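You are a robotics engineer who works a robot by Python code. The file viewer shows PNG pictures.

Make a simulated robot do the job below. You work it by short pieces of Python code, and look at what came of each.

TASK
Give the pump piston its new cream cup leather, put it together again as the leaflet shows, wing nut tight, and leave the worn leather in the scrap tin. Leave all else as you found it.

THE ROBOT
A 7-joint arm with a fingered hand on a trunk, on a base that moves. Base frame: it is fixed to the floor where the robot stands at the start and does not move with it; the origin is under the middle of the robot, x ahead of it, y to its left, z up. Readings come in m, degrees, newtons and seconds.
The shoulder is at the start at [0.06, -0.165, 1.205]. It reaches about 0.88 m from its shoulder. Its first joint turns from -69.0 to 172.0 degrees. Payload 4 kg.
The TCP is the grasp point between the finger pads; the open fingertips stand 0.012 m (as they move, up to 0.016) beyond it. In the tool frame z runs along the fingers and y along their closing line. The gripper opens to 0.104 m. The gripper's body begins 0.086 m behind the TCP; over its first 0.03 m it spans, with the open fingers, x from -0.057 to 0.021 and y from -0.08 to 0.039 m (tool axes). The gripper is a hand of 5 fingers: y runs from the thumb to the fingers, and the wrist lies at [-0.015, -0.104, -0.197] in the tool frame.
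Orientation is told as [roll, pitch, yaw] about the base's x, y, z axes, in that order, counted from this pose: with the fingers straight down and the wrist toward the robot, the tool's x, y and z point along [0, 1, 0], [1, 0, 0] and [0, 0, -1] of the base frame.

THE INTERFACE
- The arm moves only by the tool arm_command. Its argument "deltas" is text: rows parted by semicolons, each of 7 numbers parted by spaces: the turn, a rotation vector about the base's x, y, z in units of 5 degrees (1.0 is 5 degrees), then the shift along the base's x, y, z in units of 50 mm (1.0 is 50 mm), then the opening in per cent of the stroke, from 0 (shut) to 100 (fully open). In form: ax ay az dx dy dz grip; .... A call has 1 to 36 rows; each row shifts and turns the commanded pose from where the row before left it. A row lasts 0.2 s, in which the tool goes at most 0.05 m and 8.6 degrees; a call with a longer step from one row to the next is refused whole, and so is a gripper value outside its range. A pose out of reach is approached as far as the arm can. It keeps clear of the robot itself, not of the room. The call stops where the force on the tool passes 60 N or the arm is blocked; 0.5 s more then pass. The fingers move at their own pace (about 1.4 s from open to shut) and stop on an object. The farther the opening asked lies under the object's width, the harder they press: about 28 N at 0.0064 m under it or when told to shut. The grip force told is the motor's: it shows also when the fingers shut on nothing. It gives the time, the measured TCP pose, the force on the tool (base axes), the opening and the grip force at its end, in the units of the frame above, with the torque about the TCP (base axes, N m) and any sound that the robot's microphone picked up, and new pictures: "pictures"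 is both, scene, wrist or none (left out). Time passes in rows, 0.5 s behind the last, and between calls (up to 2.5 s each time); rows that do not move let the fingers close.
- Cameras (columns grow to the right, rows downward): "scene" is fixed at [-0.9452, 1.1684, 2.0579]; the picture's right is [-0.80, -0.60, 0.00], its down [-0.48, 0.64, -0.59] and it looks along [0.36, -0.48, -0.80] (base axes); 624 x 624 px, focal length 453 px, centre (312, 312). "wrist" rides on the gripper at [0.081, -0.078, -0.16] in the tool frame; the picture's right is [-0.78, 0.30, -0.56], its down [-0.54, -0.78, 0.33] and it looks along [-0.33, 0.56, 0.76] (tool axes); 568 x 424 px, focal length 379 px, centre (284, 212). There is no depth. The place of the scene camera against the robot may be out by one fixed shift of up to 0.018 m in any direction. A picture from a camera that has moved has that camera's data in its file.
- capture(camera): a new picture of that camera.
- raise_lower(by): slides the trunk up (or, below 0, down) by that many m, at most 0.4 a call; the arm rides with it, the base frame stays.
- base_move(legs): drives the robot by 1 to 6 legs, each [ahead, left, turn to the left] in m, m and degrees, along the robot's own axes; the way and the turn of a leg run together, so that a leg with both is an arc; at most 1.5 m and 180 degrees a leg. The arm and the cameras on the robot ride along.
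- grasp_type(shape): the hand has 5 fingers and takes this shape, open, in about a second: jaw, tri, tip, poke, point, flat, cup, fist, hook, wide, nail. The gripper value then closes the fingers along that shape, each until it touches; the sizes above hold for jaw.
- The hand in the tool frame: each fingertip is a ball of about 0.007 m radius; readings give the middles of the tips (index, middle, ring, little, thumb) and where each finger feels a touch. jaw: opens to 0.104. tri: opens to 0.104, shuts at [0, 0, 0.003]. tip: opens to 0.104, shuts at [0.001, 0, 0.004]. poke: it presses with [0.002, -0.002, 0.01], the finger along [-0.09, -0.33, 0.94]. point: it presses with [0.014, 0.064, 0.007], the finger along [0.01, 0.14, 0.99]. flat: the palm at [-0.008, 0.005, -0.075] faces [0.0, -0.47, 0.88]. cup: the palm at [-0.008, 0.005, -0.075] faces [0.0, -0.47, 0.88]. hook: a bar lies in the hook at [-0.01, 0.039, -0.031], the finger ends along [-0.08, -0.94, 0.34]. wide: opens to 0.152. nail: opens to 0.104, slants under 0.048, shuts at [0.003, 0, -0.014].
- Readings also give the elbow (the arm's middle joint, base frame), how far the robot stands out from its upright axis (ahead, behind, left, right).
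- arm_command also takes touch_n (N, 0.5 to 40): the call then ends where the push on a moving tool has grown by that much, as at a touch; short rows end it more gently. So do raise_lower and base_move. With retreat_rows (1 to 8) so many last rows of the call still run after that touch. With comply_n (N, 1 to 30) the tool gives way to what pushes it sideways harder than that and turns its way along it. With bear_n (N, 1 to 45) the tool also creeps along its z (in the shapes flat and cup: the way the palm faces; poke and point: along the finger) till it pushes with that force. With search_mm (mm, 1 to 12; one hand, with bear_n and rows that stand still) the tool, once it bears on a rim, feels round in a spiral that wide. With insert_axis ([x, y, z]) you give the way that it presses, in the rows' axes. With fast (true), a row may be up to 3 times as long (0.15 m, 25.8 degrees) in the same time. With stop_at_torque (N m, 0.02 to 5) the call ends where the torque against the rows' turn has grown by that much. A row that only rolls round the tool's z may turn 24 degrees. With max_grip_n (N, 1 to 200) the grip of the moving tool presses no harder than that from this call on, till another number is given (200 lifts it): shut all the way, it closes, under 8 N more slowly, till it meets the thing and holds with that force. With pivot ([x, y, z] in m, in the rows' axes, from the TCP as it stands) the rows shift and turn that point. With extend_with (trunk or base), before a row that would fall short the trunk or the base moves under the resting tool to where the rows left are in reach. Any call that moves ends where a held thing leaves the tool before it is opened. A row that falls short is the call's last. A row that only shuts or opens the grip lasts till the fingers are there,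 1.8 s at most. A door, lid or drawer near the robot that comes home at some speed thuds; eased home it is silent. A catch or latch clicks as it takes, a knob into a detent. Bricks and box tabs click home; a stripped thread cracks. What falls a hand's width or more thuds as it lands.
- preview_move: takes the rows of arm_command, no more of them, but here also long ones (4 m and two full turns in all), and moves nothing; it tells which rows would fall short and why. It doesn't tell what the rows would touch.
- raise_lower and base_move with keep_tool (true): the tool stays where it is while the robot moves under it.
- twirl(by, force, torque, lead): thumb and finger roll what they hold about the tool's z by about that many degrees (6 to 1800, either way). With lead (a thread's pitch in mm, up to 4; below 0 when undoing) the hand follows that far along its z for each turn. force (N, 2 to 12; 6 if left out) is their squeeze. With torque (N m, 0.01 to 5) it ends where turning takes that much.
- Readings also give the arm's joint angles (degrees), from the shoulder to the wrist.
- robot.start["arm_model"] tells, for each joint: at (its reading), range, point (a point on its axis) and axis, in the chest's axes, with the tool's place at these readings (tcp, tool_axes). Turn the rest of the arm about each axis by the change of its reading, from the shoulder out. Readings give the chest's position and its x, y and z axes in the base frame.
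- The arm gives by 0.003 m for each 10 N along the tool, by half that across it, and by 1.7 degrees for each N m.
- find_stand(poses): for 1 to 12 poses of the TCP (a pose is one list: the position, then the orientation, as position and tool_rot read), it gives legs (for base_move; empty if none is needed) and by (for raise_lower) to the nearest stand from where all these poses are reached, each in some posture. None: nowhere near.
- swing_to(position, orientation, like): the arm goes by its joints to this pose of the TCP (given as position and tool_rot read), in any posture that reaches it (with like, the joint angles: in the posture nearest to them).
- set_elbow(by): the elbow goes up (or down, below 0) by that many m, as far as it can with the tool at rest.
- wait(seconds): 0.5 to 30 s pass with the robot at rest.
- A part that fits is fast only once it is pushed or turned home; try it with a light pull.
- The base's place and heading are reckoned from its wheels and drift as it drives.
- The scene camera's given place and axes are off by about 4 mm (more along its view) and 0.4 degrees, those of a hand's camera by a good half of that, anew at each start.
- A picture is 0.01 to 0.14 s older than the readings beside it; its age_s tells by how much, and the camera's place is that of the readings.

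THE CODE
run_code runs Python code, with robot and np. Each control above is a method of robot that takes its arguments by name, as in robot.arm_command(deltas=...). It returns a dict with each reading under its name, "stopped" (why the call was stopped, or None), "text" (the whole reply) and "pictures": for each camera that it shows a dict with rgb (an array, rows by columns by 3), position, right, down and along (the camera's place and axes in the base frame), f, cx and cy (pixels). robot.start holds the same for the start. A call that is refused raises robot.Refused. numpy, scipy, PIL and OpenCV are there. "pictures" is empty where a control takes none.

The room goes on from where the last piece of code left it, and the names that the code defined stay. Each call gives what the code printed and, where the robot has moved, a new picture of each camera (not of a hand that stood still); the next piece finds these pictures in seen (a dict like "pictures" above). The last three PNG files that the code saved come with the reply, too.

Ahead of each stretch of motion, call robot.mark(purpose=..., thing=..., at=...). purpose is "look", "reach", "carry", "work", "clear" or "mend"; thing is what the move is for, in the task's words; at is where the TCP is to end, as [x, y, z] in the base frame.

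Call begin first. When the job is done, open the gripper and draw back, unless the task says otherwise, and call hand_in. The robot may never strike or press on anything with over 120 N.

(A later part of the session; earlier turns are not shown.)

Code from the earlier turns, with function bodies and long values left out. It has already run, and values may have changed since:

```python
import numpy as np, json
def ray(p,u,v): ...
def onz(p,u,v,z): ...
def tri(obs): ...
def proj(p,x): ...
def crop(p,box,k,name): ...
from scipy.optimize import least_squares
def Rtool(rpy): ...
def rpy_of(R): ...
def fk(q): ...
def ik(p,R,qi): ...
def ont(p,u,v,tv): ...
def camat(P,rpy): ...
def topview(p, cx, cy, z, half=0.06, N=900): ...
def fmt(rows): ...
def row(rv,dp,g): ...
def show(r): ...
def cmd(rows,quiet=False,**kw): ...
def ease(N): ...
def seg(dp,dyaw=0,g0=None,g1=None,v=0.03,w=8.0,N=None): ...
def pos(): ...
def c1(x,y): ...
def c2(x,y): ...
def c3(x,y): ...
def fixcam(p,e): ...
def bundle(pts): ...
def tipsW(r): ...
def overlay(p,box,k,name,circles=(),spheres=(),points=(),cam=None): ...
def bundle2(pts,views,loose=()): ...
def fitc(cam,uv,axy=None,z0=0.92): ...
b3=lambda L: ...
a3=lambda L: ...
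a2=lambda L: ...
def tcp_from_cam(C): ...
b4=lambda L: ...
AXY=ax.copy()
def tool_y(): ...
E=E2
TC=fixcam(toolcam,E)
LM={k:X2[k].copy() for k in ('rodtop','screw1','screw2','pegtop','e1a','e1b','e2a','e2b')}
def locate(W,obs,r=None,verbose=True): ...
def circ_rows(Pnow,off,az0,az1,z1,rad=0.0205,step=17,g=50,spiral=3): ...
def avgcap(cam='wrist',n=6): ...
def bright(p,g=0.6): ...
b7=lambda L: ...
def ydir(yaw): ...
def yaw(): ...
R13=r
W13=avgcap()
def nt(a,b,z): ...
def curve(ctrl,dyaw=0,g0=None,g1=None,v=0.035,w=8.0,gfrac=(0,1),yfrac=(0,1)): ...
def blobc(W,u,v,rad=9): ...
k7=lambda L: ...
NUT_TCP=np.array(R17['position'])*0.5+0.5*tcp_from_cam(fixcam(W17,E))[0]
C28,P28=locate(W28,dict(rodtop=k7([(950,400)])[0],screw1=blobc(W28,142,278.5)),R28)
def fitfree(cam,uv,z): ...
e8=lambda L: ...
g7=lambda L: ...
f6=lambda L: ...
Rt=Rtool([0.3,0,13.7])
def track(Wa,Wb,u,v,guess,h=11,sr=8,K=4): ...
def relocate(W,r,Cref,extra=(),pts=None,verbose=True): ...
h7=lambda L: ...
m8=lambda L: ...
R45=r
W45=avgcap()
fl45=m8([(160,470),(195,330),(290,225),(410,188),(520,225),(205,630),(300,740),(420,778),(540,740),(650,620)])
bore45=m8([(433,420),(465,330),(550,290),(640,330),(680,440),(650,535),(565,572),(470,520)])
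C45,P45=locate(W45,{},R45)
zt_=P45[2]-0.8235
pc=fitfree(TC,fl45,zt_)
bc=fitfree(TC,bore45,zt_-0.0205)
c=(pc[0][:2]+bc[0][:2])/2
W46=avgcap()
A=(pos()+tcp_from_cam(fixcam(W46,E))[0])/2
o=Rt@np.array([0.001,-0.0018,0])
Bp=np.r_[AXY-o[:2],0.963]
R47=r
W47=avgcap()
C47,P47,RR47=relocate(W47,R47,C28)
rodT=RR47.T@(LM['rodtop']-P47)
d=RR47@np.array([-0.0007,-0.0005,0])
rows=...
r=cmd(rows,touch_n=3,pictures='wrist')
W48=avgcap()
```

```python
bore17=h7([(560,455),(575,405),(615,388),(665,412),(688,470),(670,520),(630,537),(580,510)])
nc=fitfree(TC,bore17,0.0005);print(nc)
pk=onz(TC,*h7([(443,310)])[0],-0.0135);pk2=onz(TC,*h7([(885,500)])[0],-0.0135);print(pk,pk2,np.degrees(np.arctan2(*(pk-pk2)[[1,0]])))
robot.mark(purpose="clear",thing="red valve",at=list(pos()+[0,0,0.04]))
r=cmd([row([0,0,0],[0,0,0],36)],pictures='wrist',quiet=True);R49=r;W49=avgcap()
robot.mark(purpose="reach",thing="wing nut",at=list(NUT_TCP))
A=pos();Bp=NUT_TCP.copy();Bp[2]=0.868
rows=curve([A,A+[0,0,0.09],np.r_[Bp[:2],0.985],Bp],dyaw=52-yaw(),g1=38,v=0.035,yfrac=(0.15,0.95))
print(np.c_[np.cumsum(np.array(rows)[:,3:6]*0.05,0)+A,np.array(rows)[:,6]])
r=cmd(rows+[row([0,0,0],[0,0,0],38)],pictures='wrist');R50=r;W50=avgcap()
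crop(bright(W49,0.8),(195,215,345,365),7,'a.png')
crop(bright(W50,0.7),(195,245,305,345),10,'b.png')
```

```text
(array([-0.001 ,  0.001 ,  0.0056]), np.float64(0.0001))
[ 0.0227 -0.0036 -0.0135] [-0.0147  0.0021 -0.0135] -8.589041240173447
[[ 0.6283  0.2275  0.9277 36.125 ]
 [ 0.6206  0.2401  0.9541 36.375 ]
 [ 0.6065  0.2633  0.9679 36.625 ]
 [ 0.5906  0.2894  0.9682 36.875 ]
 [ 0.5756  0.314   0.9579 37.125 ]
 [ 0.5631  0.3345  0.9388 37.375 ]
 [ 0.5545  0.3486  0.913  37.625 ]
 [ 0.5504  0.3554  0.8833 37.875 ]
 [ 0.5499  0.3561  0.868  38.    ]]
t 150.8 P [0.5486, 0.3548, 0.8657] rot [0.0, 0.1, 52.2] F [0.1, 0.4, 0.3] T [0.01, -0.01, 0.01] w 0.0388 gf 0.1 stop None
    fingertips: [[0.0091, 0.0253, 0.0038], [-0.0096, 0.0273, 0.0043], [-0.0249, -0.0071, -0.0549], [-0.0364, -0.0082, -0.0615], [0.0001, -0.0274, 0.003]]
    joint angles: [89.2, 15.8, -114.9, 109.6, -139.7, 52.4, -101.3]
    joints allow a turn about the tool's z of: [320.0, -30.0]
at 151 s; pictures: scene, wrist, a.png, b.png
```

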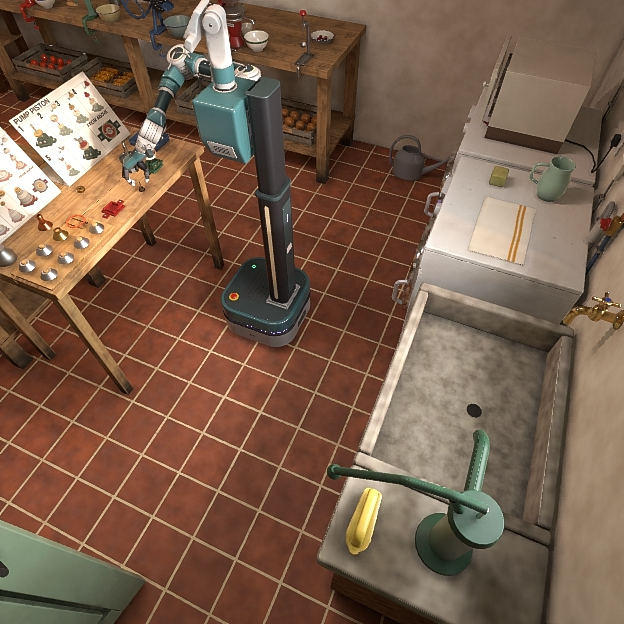

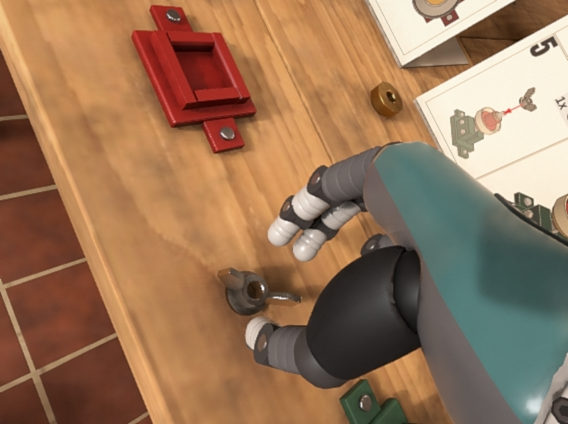

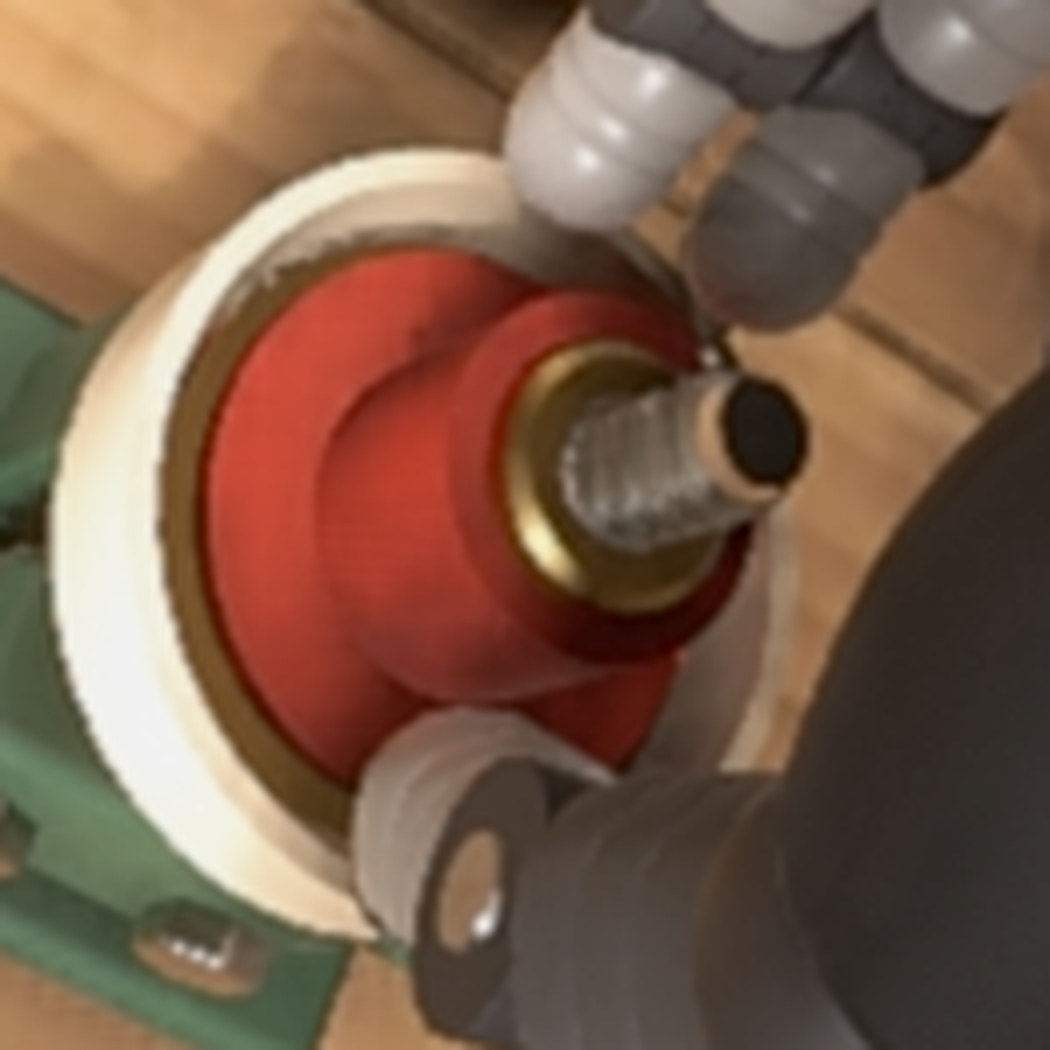

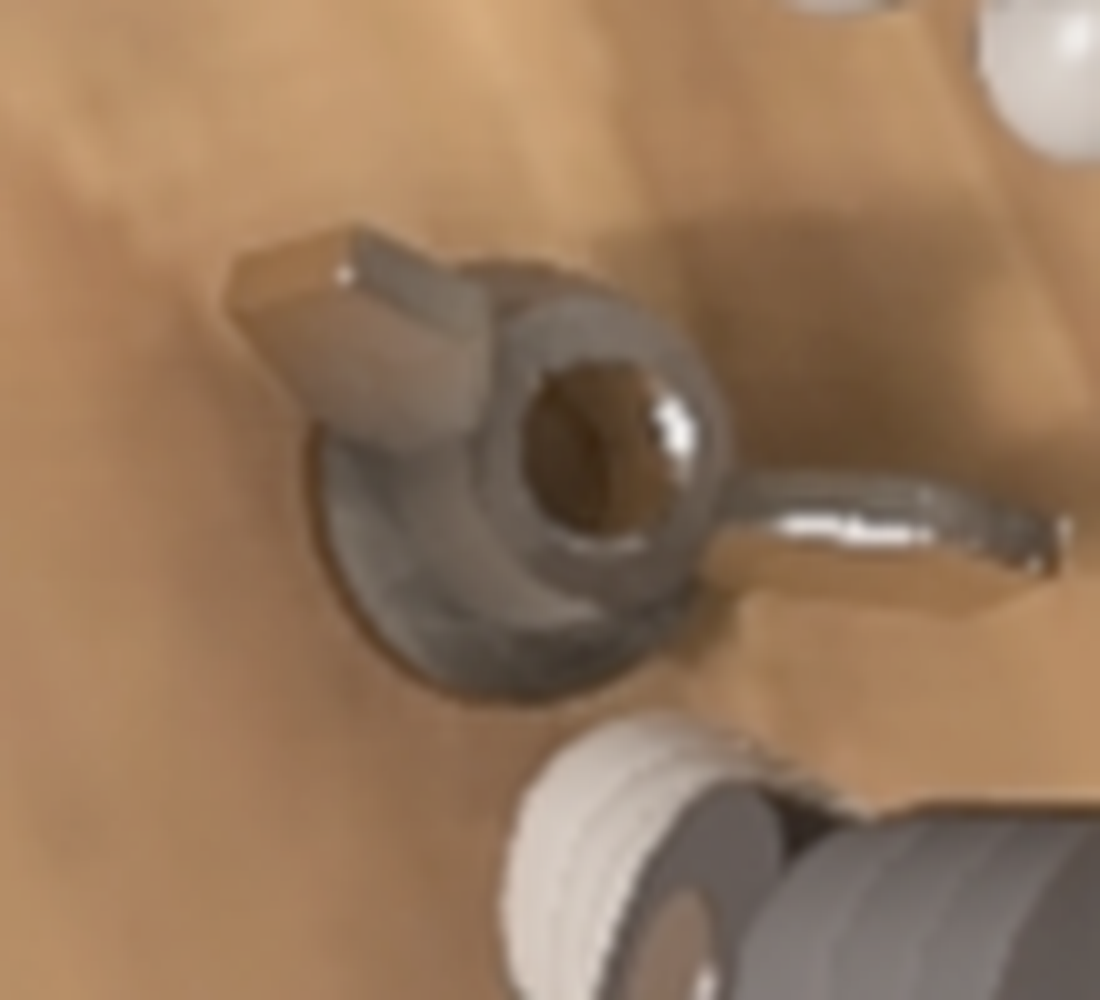

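```python
q10=lambda L:[(195+x/10,245+y/10) for x,y in L]
C50,P50=locate(W50,{},R50);zt_=P50[2]-0.8338
bore50=q10([(522,440),(545,375),(600,358),(660,378),(695,450),(665,520),(605,540),(548,510)])
fl50=q10([(322,480),(350,590),(430,680),(520,700),(610,675),(685,615),(520,260),(600,285)])
bc=fitfree(TC,bore50,zt_);fc=fitfree(TC,fl50,zt_+0.009);print(zt_,bc,fc)
pk=onz(TC,*q10([(352,252)])[0],zt_-0.014);pk2=onz(TC,*q10([(925,505)])[0],zt_-0.014);ang=np.degrees(np.arctan2(*(pk-pk2)[[1,0]]));print(pk,pk2,ang)
R_=Rtool(R50['tool_rot']);c=(bc[0][:2]+fc[0][:2])/2
nutc=P50+R_@np.r_[c,0];y1=min(yaw()-ang,58)
tgt=np.r_[nutc[:2],0.8335]-0.0006*ydir(y1);print(tgt,y1,tgt-P50)
r=cmd(seg(tgt-P50,y1-yaw(),38,32,v=0.01),touch_n=3,pictures='wrist');W51=avgcap()
overlay(bright(W51,0.7),(215,215,345,355),8,'a.png',circles=[(np.array([0,0.0006,-0.0005]),0.0088),(np.array([0,0.0006,0.0085]),0.0136)],cam=TC)
```

```text
corr [0. 0. 0. 0. 0. 0.] res [] TCP [0.5487 0.356  0.8663] [ 0.   0.  52.1]
0.032522482895696814 (array([-0.0019,  0.0027,  0.0056]), np.float64(0.0004)) (array([-0.0012,  0.0021,  0.0133]), np.float64(0.0004))
[ 0.0222 -0.0011  0.0185] [-0.0154  0.0033  0.0185] -6.644324657671804
[0.5511 0.3565 0.8335] 58 [ 0.0024  0.0004 -0.0328]
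t 152.8 P [0.5517, 0.3562, 0.8327] rot [0.3, -0.2, 57.9] F [-0.6, -1.1, -0.5] T [0.02, 0.0, -0.02] w 0.0336 gf 0.1 stop None
    fingertips: [[0.0087, 0.0246, 0.0036], [-0.0089, 0.0246, 0.0037], [-0.0249, -0.0071, -0.0549], [-0.0357, -0.0083, -0.0612], [0.0, -0.0249, 0.0032]]
    joint angles: [86.2, 16.1, -117.5, 105.7, -142.5, 45.1, -106.0]
    joints allow a turn about the tool's z of: [350.0, -30.0]
at 153 s; pictures: scene, wrist, a.png
```

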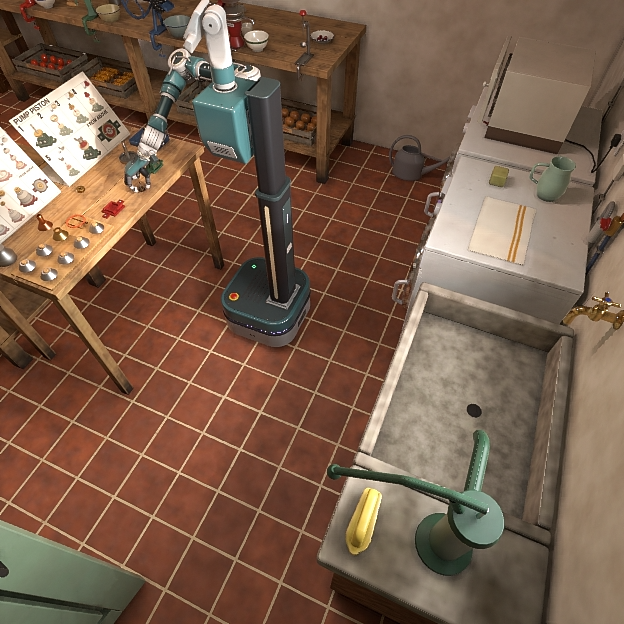

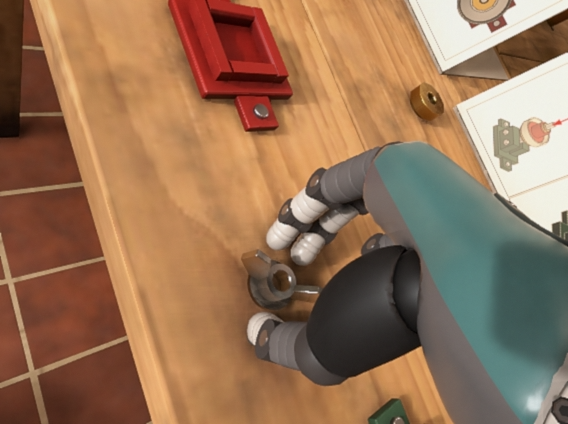

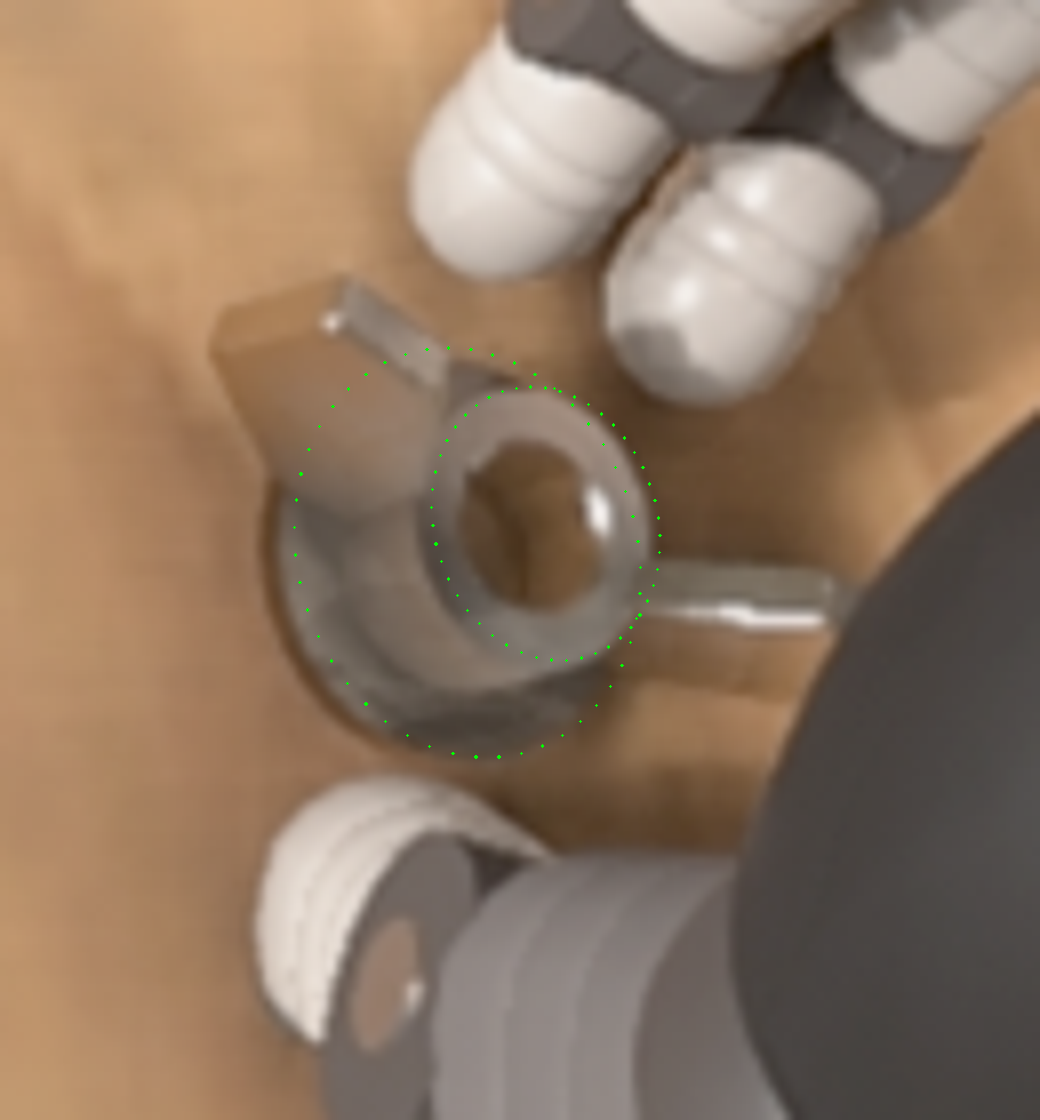

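```python
r=cmd([row([0,0,0],[0,0,0],0)]*2,pictures='wrist',max_grip_n=8);R52=r;W52=avgcap()
overlay(bright(W52,0.7),(215,215,345,355),8,'a.png',circles=[(np.array([0,0.0006,-0.0005]),0.0088),(np.array([0,0.0006,0.0085]),0.0136)],cam=TC)
tp=np.array(r['fingertips'])
if 0.008<r['grip_width']<0.017:
    robot.mark(purpose="carry",thing="wing nut",at=[0.626,0.2265,0.937])
    A=(pos()+tcp_from_cam(fixcam(W52,E))[0])/2;Bp=np.r_[AXY,0.954]-0.0005*ydir(55)
    rows=curve([A,A+[0,0,0.11],np.r_[A[:2],0.98],np.r_[Bp[:2],0.99],Bp],dyaw=55-yaw(),v=0.028)
    r=cmd(rows+[row([0,0,0],[0,0,0],0)],pictures='wrist');R53=r;W53=avgcap()
    overlay(bright(W53,0.7),(215,215,345,355),8,'b.png',circles=[(np.array([0,0.0006,-0.0005]),0.0088),(np.array([0,0.0006,0.0085]),0.0136)],cam=TC)
```

```text
t 154.9 P [0.5515, 0.3566, 0.833] rot [0.3, -0.3, 57.8] F [1.0, -0.2, 1.8] T [0.02, -0.02, 0.02] w 0.0128 gf 7.6 stop None
    mean force: [0.17, 0.19, 0.98]
    fingertips: [[0.0088, 0.0099, 0.0043], [-0.0091, 0.0123, 0.0036], [-0.0256, -0.007, -0.0629], [-0.0354, -0.0075, -0.0687], [-0.0005, -0.0159, 0.003]]
    touch: [[0.0071, 0.0066, 0.005], [-0.0053, 0.0108, 0.0107], -, -, [-0.0016, -0.0114, 0.0046]]
    joint angles: [86.2, 16.0, -117.4, 105.8, -142.7, 45.3, -105.9]
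    joints allow a turn about the tool's z of: [350.0, -30.0]
t 158.5 P [0.6262, 0.2271, 0.9518] rot [0.1, 0.2, 55.2] F [0.2, -0.1, -0.1] T [-0.01, -0.02, 0.02] w 0.0117 gf 5.8 stop None
    fingertips: [[0.0084, 0.0099, 0.0034], [-0.0091, 0.0123, 0.0036], [-0.0246, -0.004, -0.064], [-0.0374, -0.0058, -0.07], [0.0001, -0.015, 0.0035]]
    touch: [[0.0059, 0.0054, 0.0042], [-0.0049, 0.0111, 0.0119], -, -, [-0.0017, -0.0098, 0.0036]]
    joint angles: [106.1, 40.0, -119.8, 116.7, -117.6, 38.9, -129.2]
    joints allow a turn about the tool's z of: [330.0, -10.0]
at 159 s; pictures: scene, wrist, a.png, b.png
```

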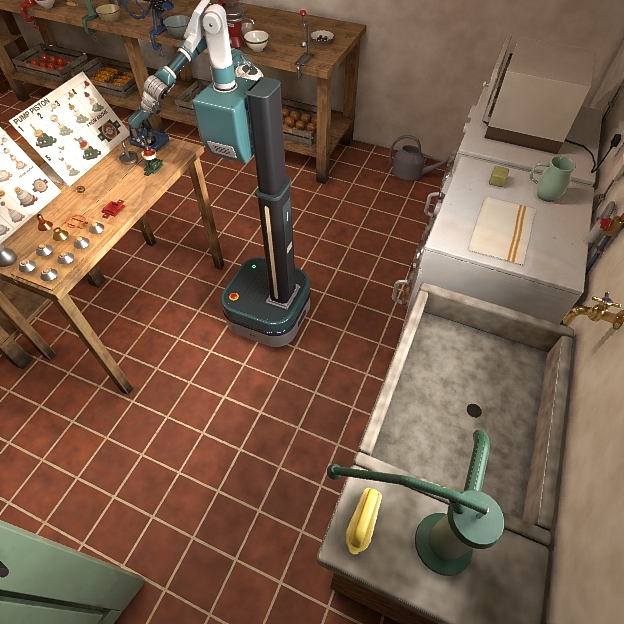

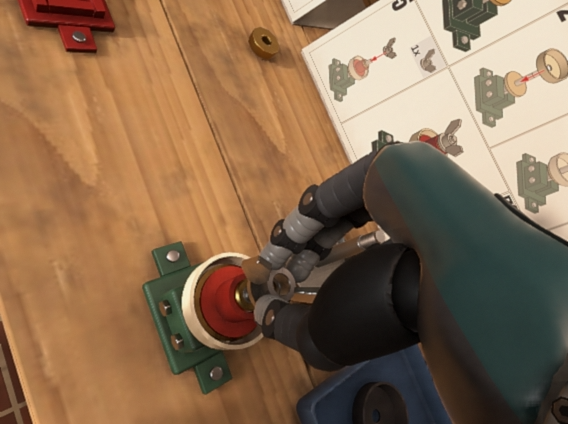

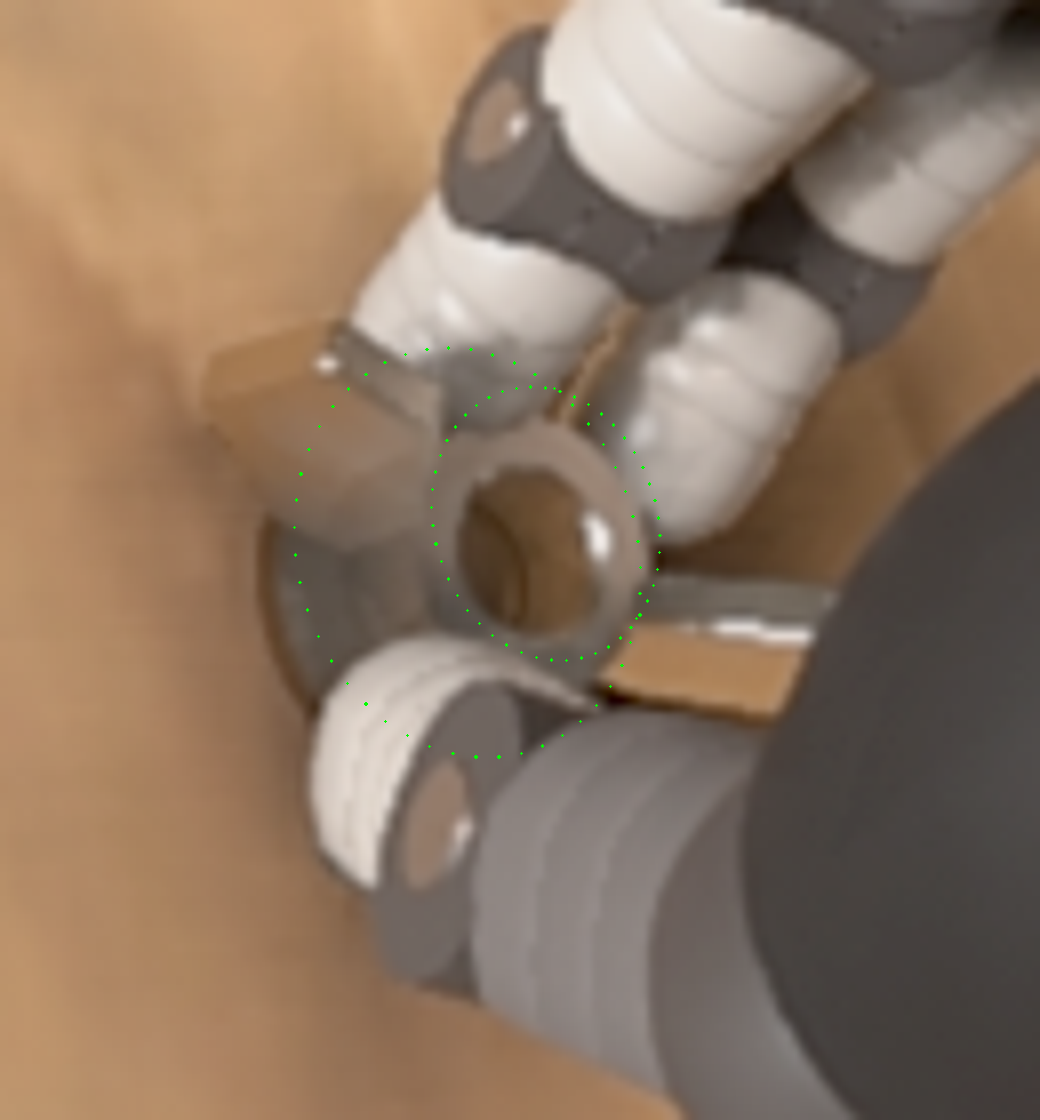

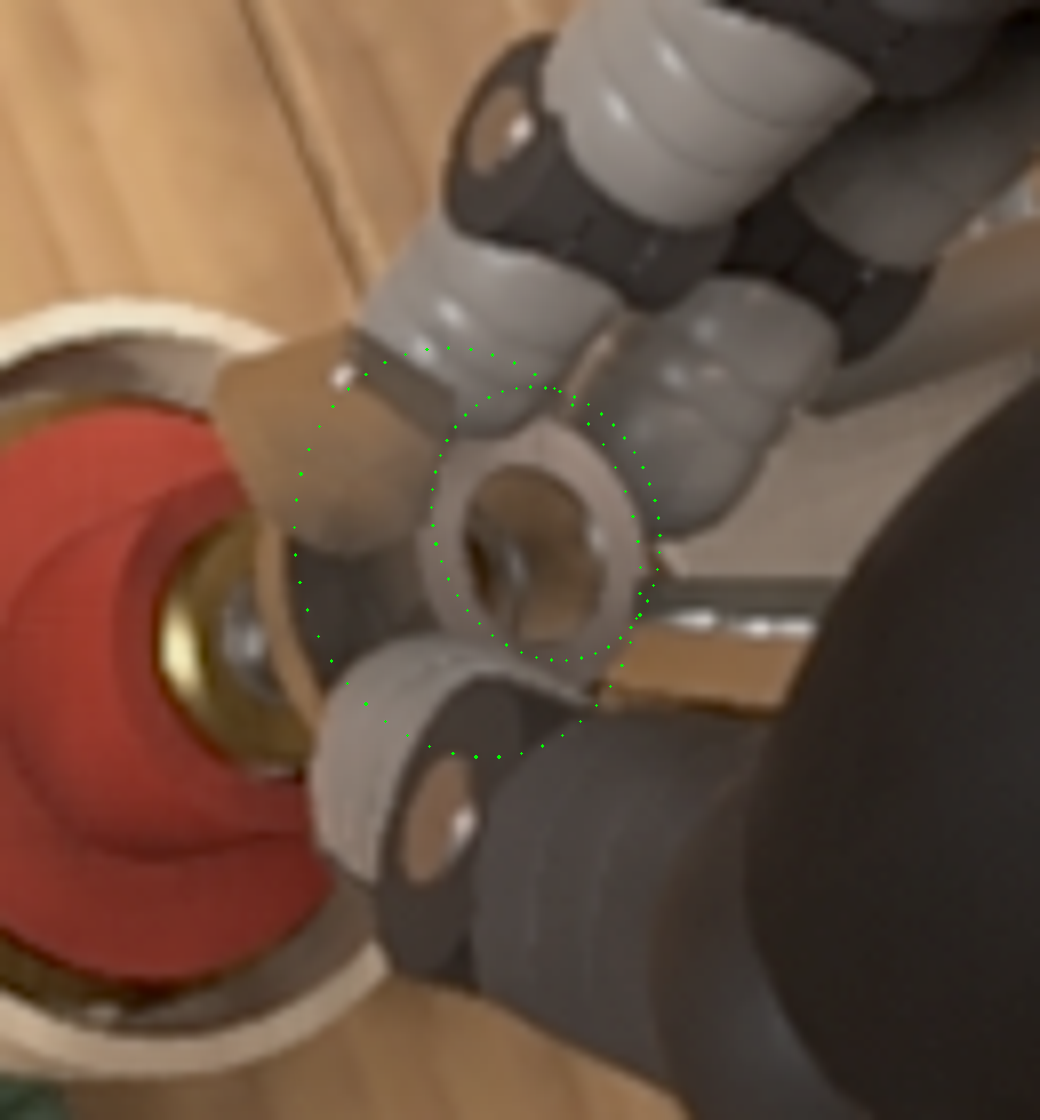

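```python
C13,P13=locate(W13,dict(rodtop=b4([(536,510)])[0],screw1=blobc(W13,181,248),screw2=blobc(W13,226.5,369.5)),R13)
PT55=[LM['screw1'],LM['screw2'],LM['e1a'],LM['e1b'],LM['e2a'],np.array([0.597,0.262,0.832]),np.array([0.604,0.2335,0.852]),np.array([0.609,0.211,0.852]),np.array([0.611,0.186,0.832])]
C53,P53,RR53=relocate(W53,R53,C13,pts=PT55)
rodT=RR53.T@(LM['rodtop']-P53);print('rod in tool',rodT)
bore53=b4([(463,540),(480,485),(525,465),(575,488),(605,560),(590,620),(545,645),(490,612)])
print('bore top',fitfree(TC,bore53,-0.0005))
fb=b4([(255,570),(262,520),(275,660),(315,725)])
# flange bottom, radius fixed
Q=np.array([onz(TC,u,v,0.0115)[:2] for u,v in fb]);rr=least_squares(lambda x:np.linalg.norm(Q-x,axis=1)-0.0135,[0,0],x_scale=0.001);print('flange bottom',rr.x)
fb=b4([(257,570),(265,520),(275,660),(310,715)])
Q=np.array([onz(TC,u,v,0.0115)[:2] for u,v in fb]);rr=least_squares(lambda x:np.linalg.norm(Q-x,axis=1)-0.0135,[0,0],x_scale=0.001);print('flange bottom on table',rr.x,fitfree(TC,b4([(457,545),(478,485),(525,466),(575,488),(603,555),(588,612),(540,636),(485,608)]),-0.0005))
```

```text
corr [ 0.05  0.04 -0.07  0.72 -0.67  0.17] res [ 0.  -0.1 -0.6  0.2  0.7 -0.2] TCP [0.625  0.2253 0.9362] [ 0.1 -0.3 54.8]
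7 corr [ 0.01 -0.01  0.12 -0.6  -0.34  0.23] res 0.32 TCP [0.6261 0.2278 0.9521] [ 0.08 -0.04 55.11]
rod in tool [-0.0006 -0.0007  0.0175]
bore top (array([ 0.0002, -0.0018,  0.0056]), np.float64(0.0002))
flange bottom [ 0.0004 -0.0016]
flange bottom on table [ 0.0002 -0.0015] (array([ 0.0005, -0.0017,  0.0055]), np.float64(0.0001))
at 159 s; pictures: none, as the robot has not moved
```

```python
d=RR53@np.array([-0.0009,0.001,0]);d[2]=-0.002
rows=[row([0,0,0],d,0)]+[row([0,0,0],[0,0,-0.0018],0)]*10
r=cmd(rows,touch_n=2.5,pictures='wrist');R54=r;W54=avgcap()
C54,P54,RR54=relocate(W54,R54,C13,pts=PT55)
print('rod in tool',RR54.T@(LM['rodtop']-P54))
overlay(bright(W54,0.7),(215,215,345,355),8,'b.png',circles=[(np.r_[AXY,0.9372],0.0088),(np.r_[AXY,0.9282],0.0136),(LM['rodtop'],0.004)],cam=C54)
```

```text
t 161.3 P [0.626, 0.2281, 0.9363] rot [0.1, 0.2, 55.2] F [-0.5, 1.3, -0.7] T [0.0, -0.04, -0.02] w 0.0107 gf 6.6 stop stopped in row 11: the force on the tool changed by as much as was asked; the commanded pose now lies on the row's line, as far along as the tool got
    fingertips: [[0.0084, 0.0099, 0.0034], [-0.0091, 0.0123, 0.0036], [-0.0246, -0.004, -0.064], [-0.0374, -0.0058, -0.07], [0.0011, -0.0152, 0.0029]]
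    touch: [[0.0064, 0.005, 0.0044], [-0.0042, 0.0104, 0.0123], -, -, [-0.0008, -0.0102, 0.0034]]
    joint angles: [103.8, 39.9, -119.9, 116.1, -120.6, 38.4, -128.1]
    joints allow a turn about the tool's z of: [330.0, -10.0]
    stopped in row 11: the force on the tool changed by as much as was asked; the commanded pose now lies on the row's line, as far along as the tool got
7 corr [0.   0.01 0.01 0.08 0.08 0.18] res 0.22 TCP [0.6271 0.228  0.9374] [-0.08 -0.03 55.09]
rod in tool [ 0.0002 -0.0014  0.0028]
at 161 s; pictures: scene, wrist, b.png
```

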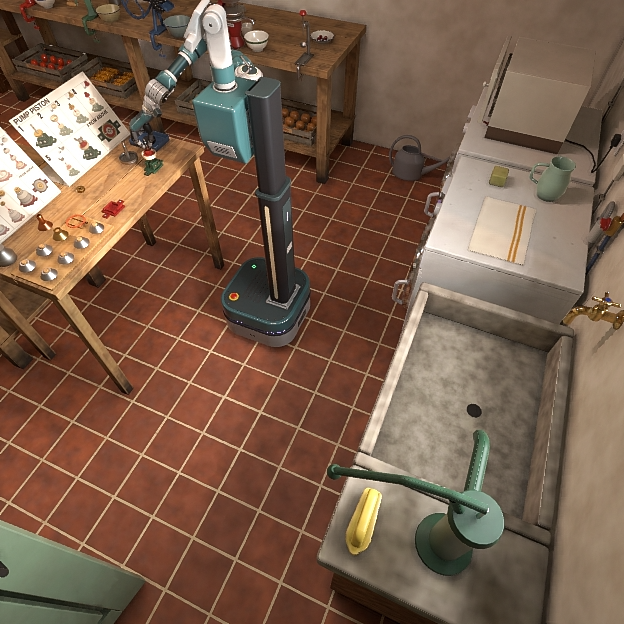

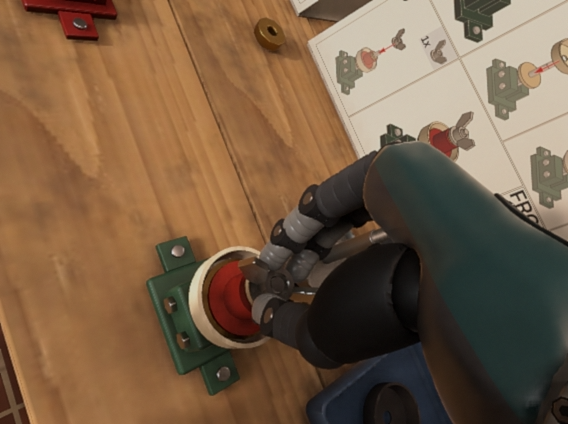

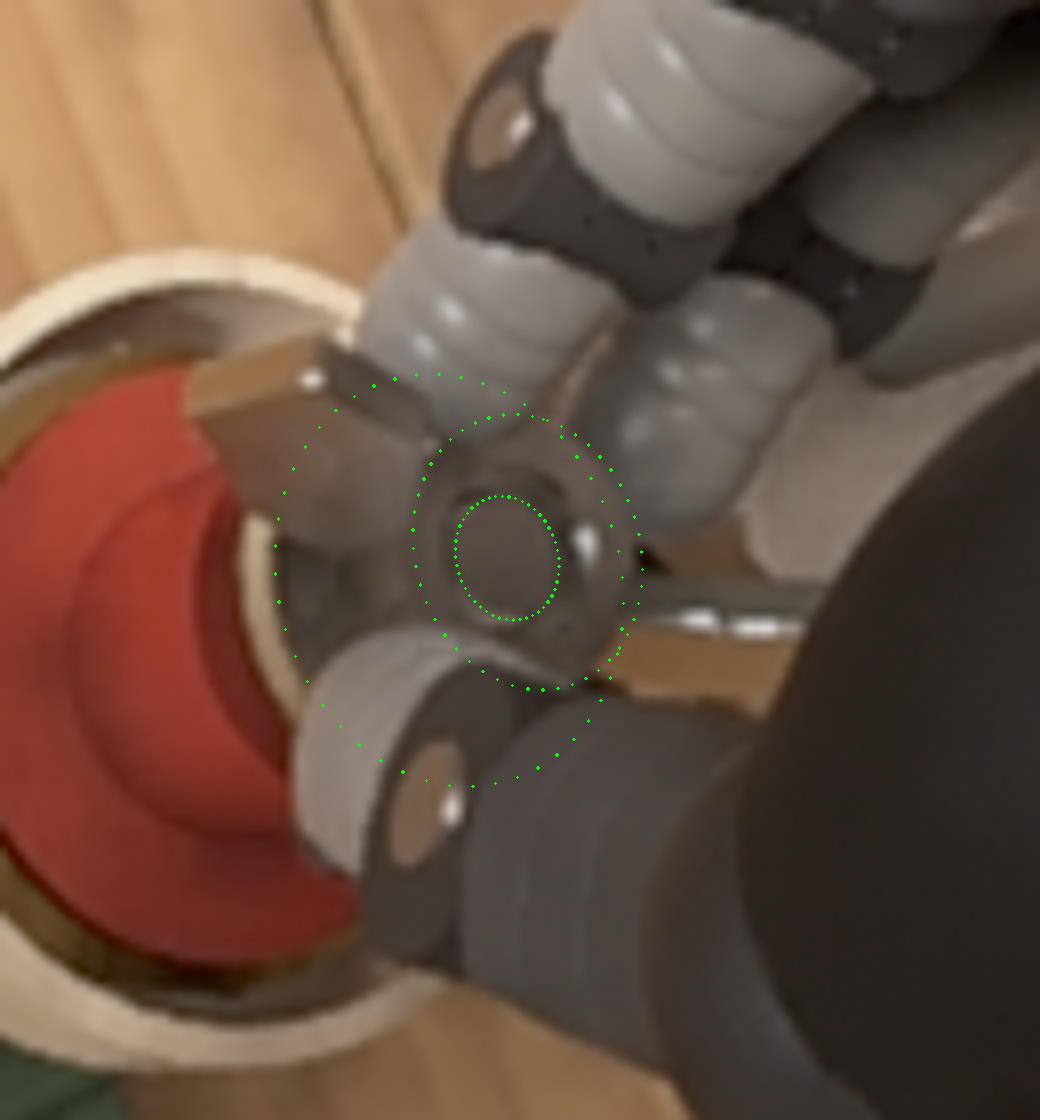

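```python
robot.mark(purpose="work",thing="wing nut",at=[0.625,0.2255,0.936])
pv=RR54@np.array([0.0002,-0.0014,0]);pv[2]=0
rows=seg([0,0,0],-170,0,0,w=12)
r=cmd(rows,pictures='wrist',stop_at_torque=0.3,bear_n=2.5,pivot=list(pv));R55=r;W55=avgcap()
crop(bright(W55,0.7),(215,215,345,355),8,'a.png')
```

```text
t 164.9 P [0.6254, 0.2253, 0.9352] rot [-0.1, -0.2, -115.0] F [2.8, -1.0, 1.2] T [-0.03, 0.0, 0.04] w 0.0111 gf 7.6 stop None
    fingertips: [[0.009, 0.0082, 0.0039], [-0.0091, 0.0123, 0.0036], [-0.0246, -0.004, -0.064], [-0.0374, -0.0058, -0.07], [-0.0001, -0.0149, 0.0034]]
    touch: [[0.0069, 0.0062, 0.0073], [-0.0046, 0.0104, 0.0112], -, -, [-0.0008, -0.0102, 0.0028]]
    joint angles: [87.2, 9.6, -98.7, 74.2, -81.0, 116.5, 15.2]
    joints allow a turn about the tool's z of: [160.0, -180.0]
at 165 s; pictures: scene, wrist, a.png
```

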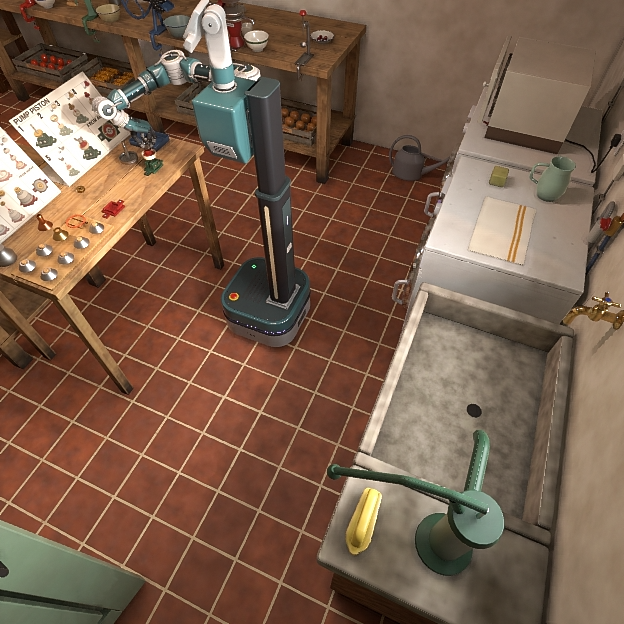

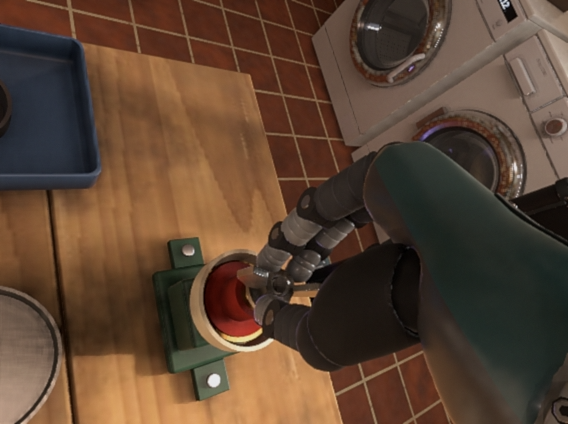

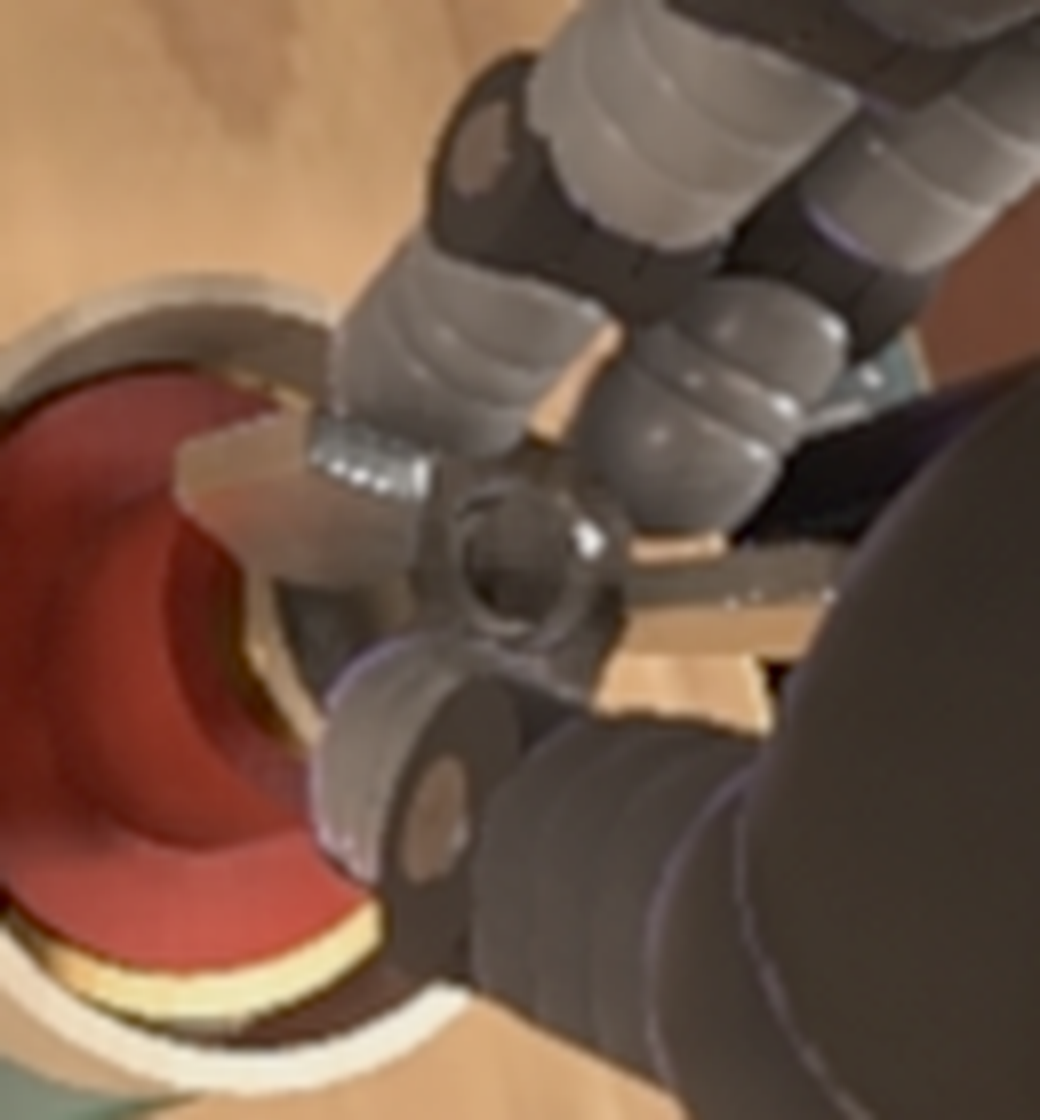

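```python
r=cmd([row([0,0,0],[0,0,0],50)],pictures='wrist');R56=r;W56=avgcap()
C56,P56=locate(W56,dict(screw2=blobc(W56,188.5,251),screw1=blobc(W56,213,381)),R56)
overlay(bright(W56,0.7),(215,215,345,355),8,'b.png',circles=[(np.r_[AXY,0.9367],0.0088),(np.r_[AXY,0.9277],0.0136),(LM['rodtop'],0.004)],cam=C56)
```

```text
t 166.8 P [0.6249, 0.2249, 0.9357] rot [-0.3, 0.1, -114.7] F [-0.5, -0.9, 0.0] T [-0.03, -0.01, -0.02] w 0.0521 gf 0.1 stop None
    mean force: [0.69, -0.03, 0.36]
    fingertips: [[0.009, 0.0326, 0.0036], [-0.0087, 0.0337, 0.0046], [-0.0254, -0.0061, -0.0567], [-0.0369, -0.0081, -0.063], [-0.0002, -0.0346, 0.0032]]
    joint angles: [88.5, 9.7, -100.3, 74.6, -79.5, 115.3, 14.7]
    joints allow a turn about the tool's z of: [160.0, -180.0]
corr [-0.02 -0.03 -0.05 -0.13  0.33 -0.11] res [-0.6  0.2  0.5 -0.1] TCP [0.624  0.2252 0.9364] [  -0.3   -0.1 -114.7]
at 167 s; pictures: scene, wrist, b.png
```

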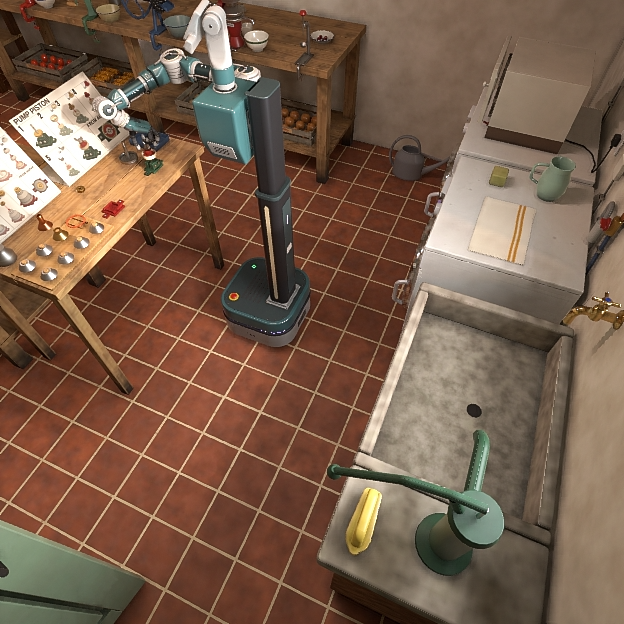

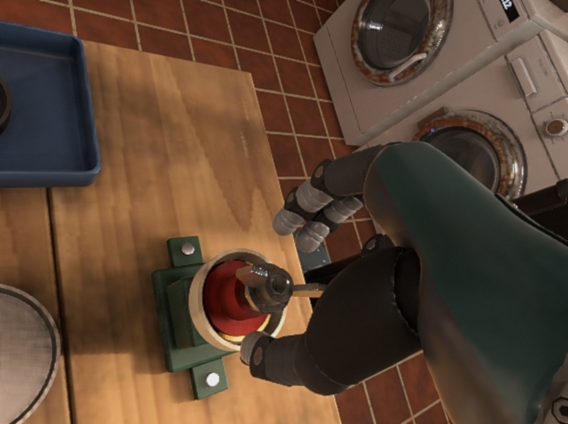

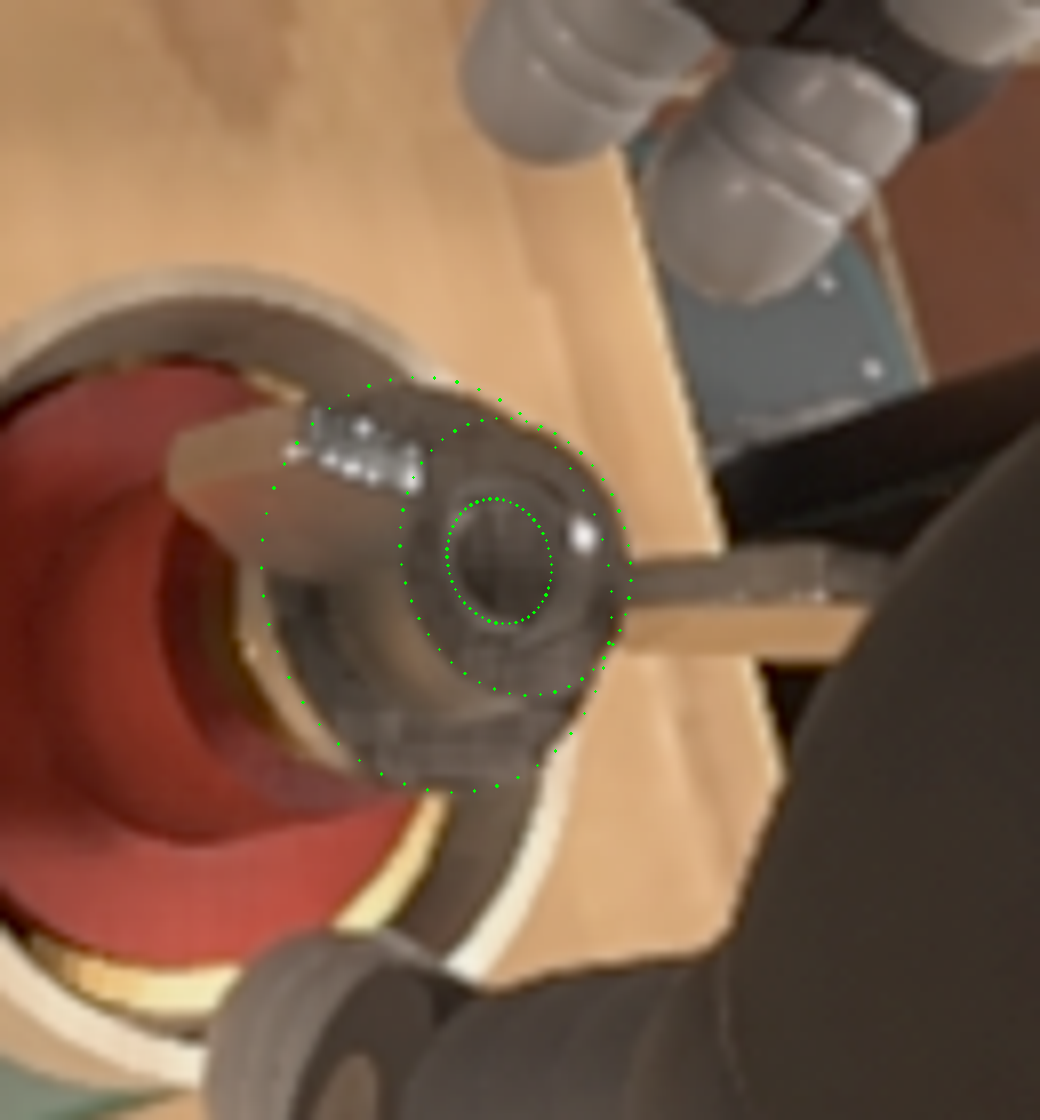

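```python
a=onz(C56,*b4([(303,430)])[0],0.9505);b=onz(C56,*b4([(822,570)])[0],0.9505);print('wing',np.degrees(np.arctan2(*(a-b)[[1,0]])))
THUMB=np.array([0.0,-0.034,0.003])
def circ2(Pnow,y0,y1,az0,az1,z0t,z1t,N,rad=0.0205,spiral=2,g=50,yN=None):
    tip=Pnow+Rtool([0,0,y0])@THUMB;r0=np.linalg.norm(tip[:2]-AXY);zs=tip[2];yN=yN or N
    rows=[];last=Pnow.copy();ly=y0
    for i in range(1,N+1):
        a=np.radians(az0+(az1-az0)*i/N);k=min(1,i/spiral);y=y0+(y1-y0)*min(1,i/yN)
        z=z0t+(z1t-z0t)*i/N
        q=np.r_[AXY+(r0+(rad-r0)*k)*np.array([np.cos(a),np.sin(a)]),zs+(z-zs)*k]-Rtool([0,0,y])@THUMB
        rows.append(row([0,0,y-ly],q-last,g));last=q;ly=y
    return rows,last
Pn=(P56+pos())/2;tip=Pn+Rtool(R56['tool_rot'])@THUMB;az0=np.degrees(np.arctan2(*(tip[:2]-AXY)[[1,0]]));print(tip,az0)
rows,last=circ2(Pn,yaw(),-160,az0,az0-700,0.9385,0.936,36,yN=18)
print(last,robot.preview_move(deltas=fmt(rows))['text'][:100])
robot.mark(purpose="work",thing="wing nut",at=list(last))
r=cmd(rows,pictures='wrist',touch_n=8);R57=r;W57=avgcap()
```

```text
wing -8.816687020765777
[0.6387 0.256  0.9331] 66.65307796188586
[0.5954 0.2358 0.939 ] every row is in reach
fingertips at the last pose, as now bent (base frame): [[0.567, 0.216, 0.933],
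t 178.0 P [0.5942, 0.2368, 0.9376] rot [-0.2, -0.1, -160.4] F [-2.1, 1.9, -0.2] T [0.03, 0.02, 0.08] w 0.0538 gf 0.1 stop None
    fingertips: [[0.009, 0.0326, 0.0036], [-0.0087, 0.0337, 0.0046], [-0.0248, -0.0069, -0.0548], [-0.0359, -0.008, -0.0621], [-0.001, -0.038, 0.0022]]
    touch: [-, -, -, -, [0.0054, -0.044, -0.0101]]
    joint angles: [94.3, 13.1, -110.4, 73.7, -51.5, 96.3, 49.6]
    joints allow a turn about the tool's z of: [120.0, -230.0]
at 178 s; pictures: scene, wrist
```

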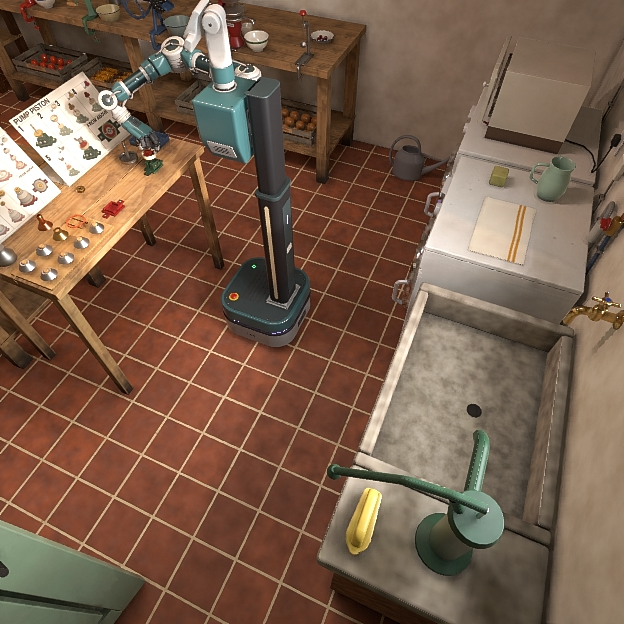

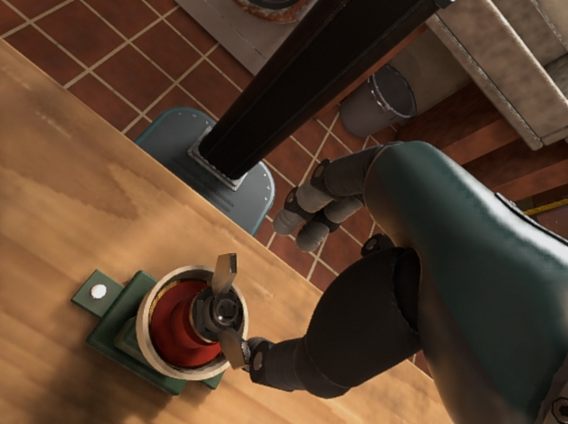

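```python
C57,P57=locate(W57,dict(screw2=blobc(W57,98.5,291.5),rodtop=(227.3,309.5)),R57)
overlay(bright(W57,0.7),(160,245,280,375),8,'a.png',circles=[(np.r_[AXY,0.9340],0.0088),(np.r_[AXY,0.925],0.0136),(LM['rodtop'],0.004)],cam=C57)
```

```text
corr [-0.01  0.02  0.02  0.2   0.45 -0.08] res [ 0.  -0.2  0.   0.2] TCP [0.5949 0.2381 0.9376] [  -0.2   -0.1 -160.3]
at 178 s; pictures: a.png
```

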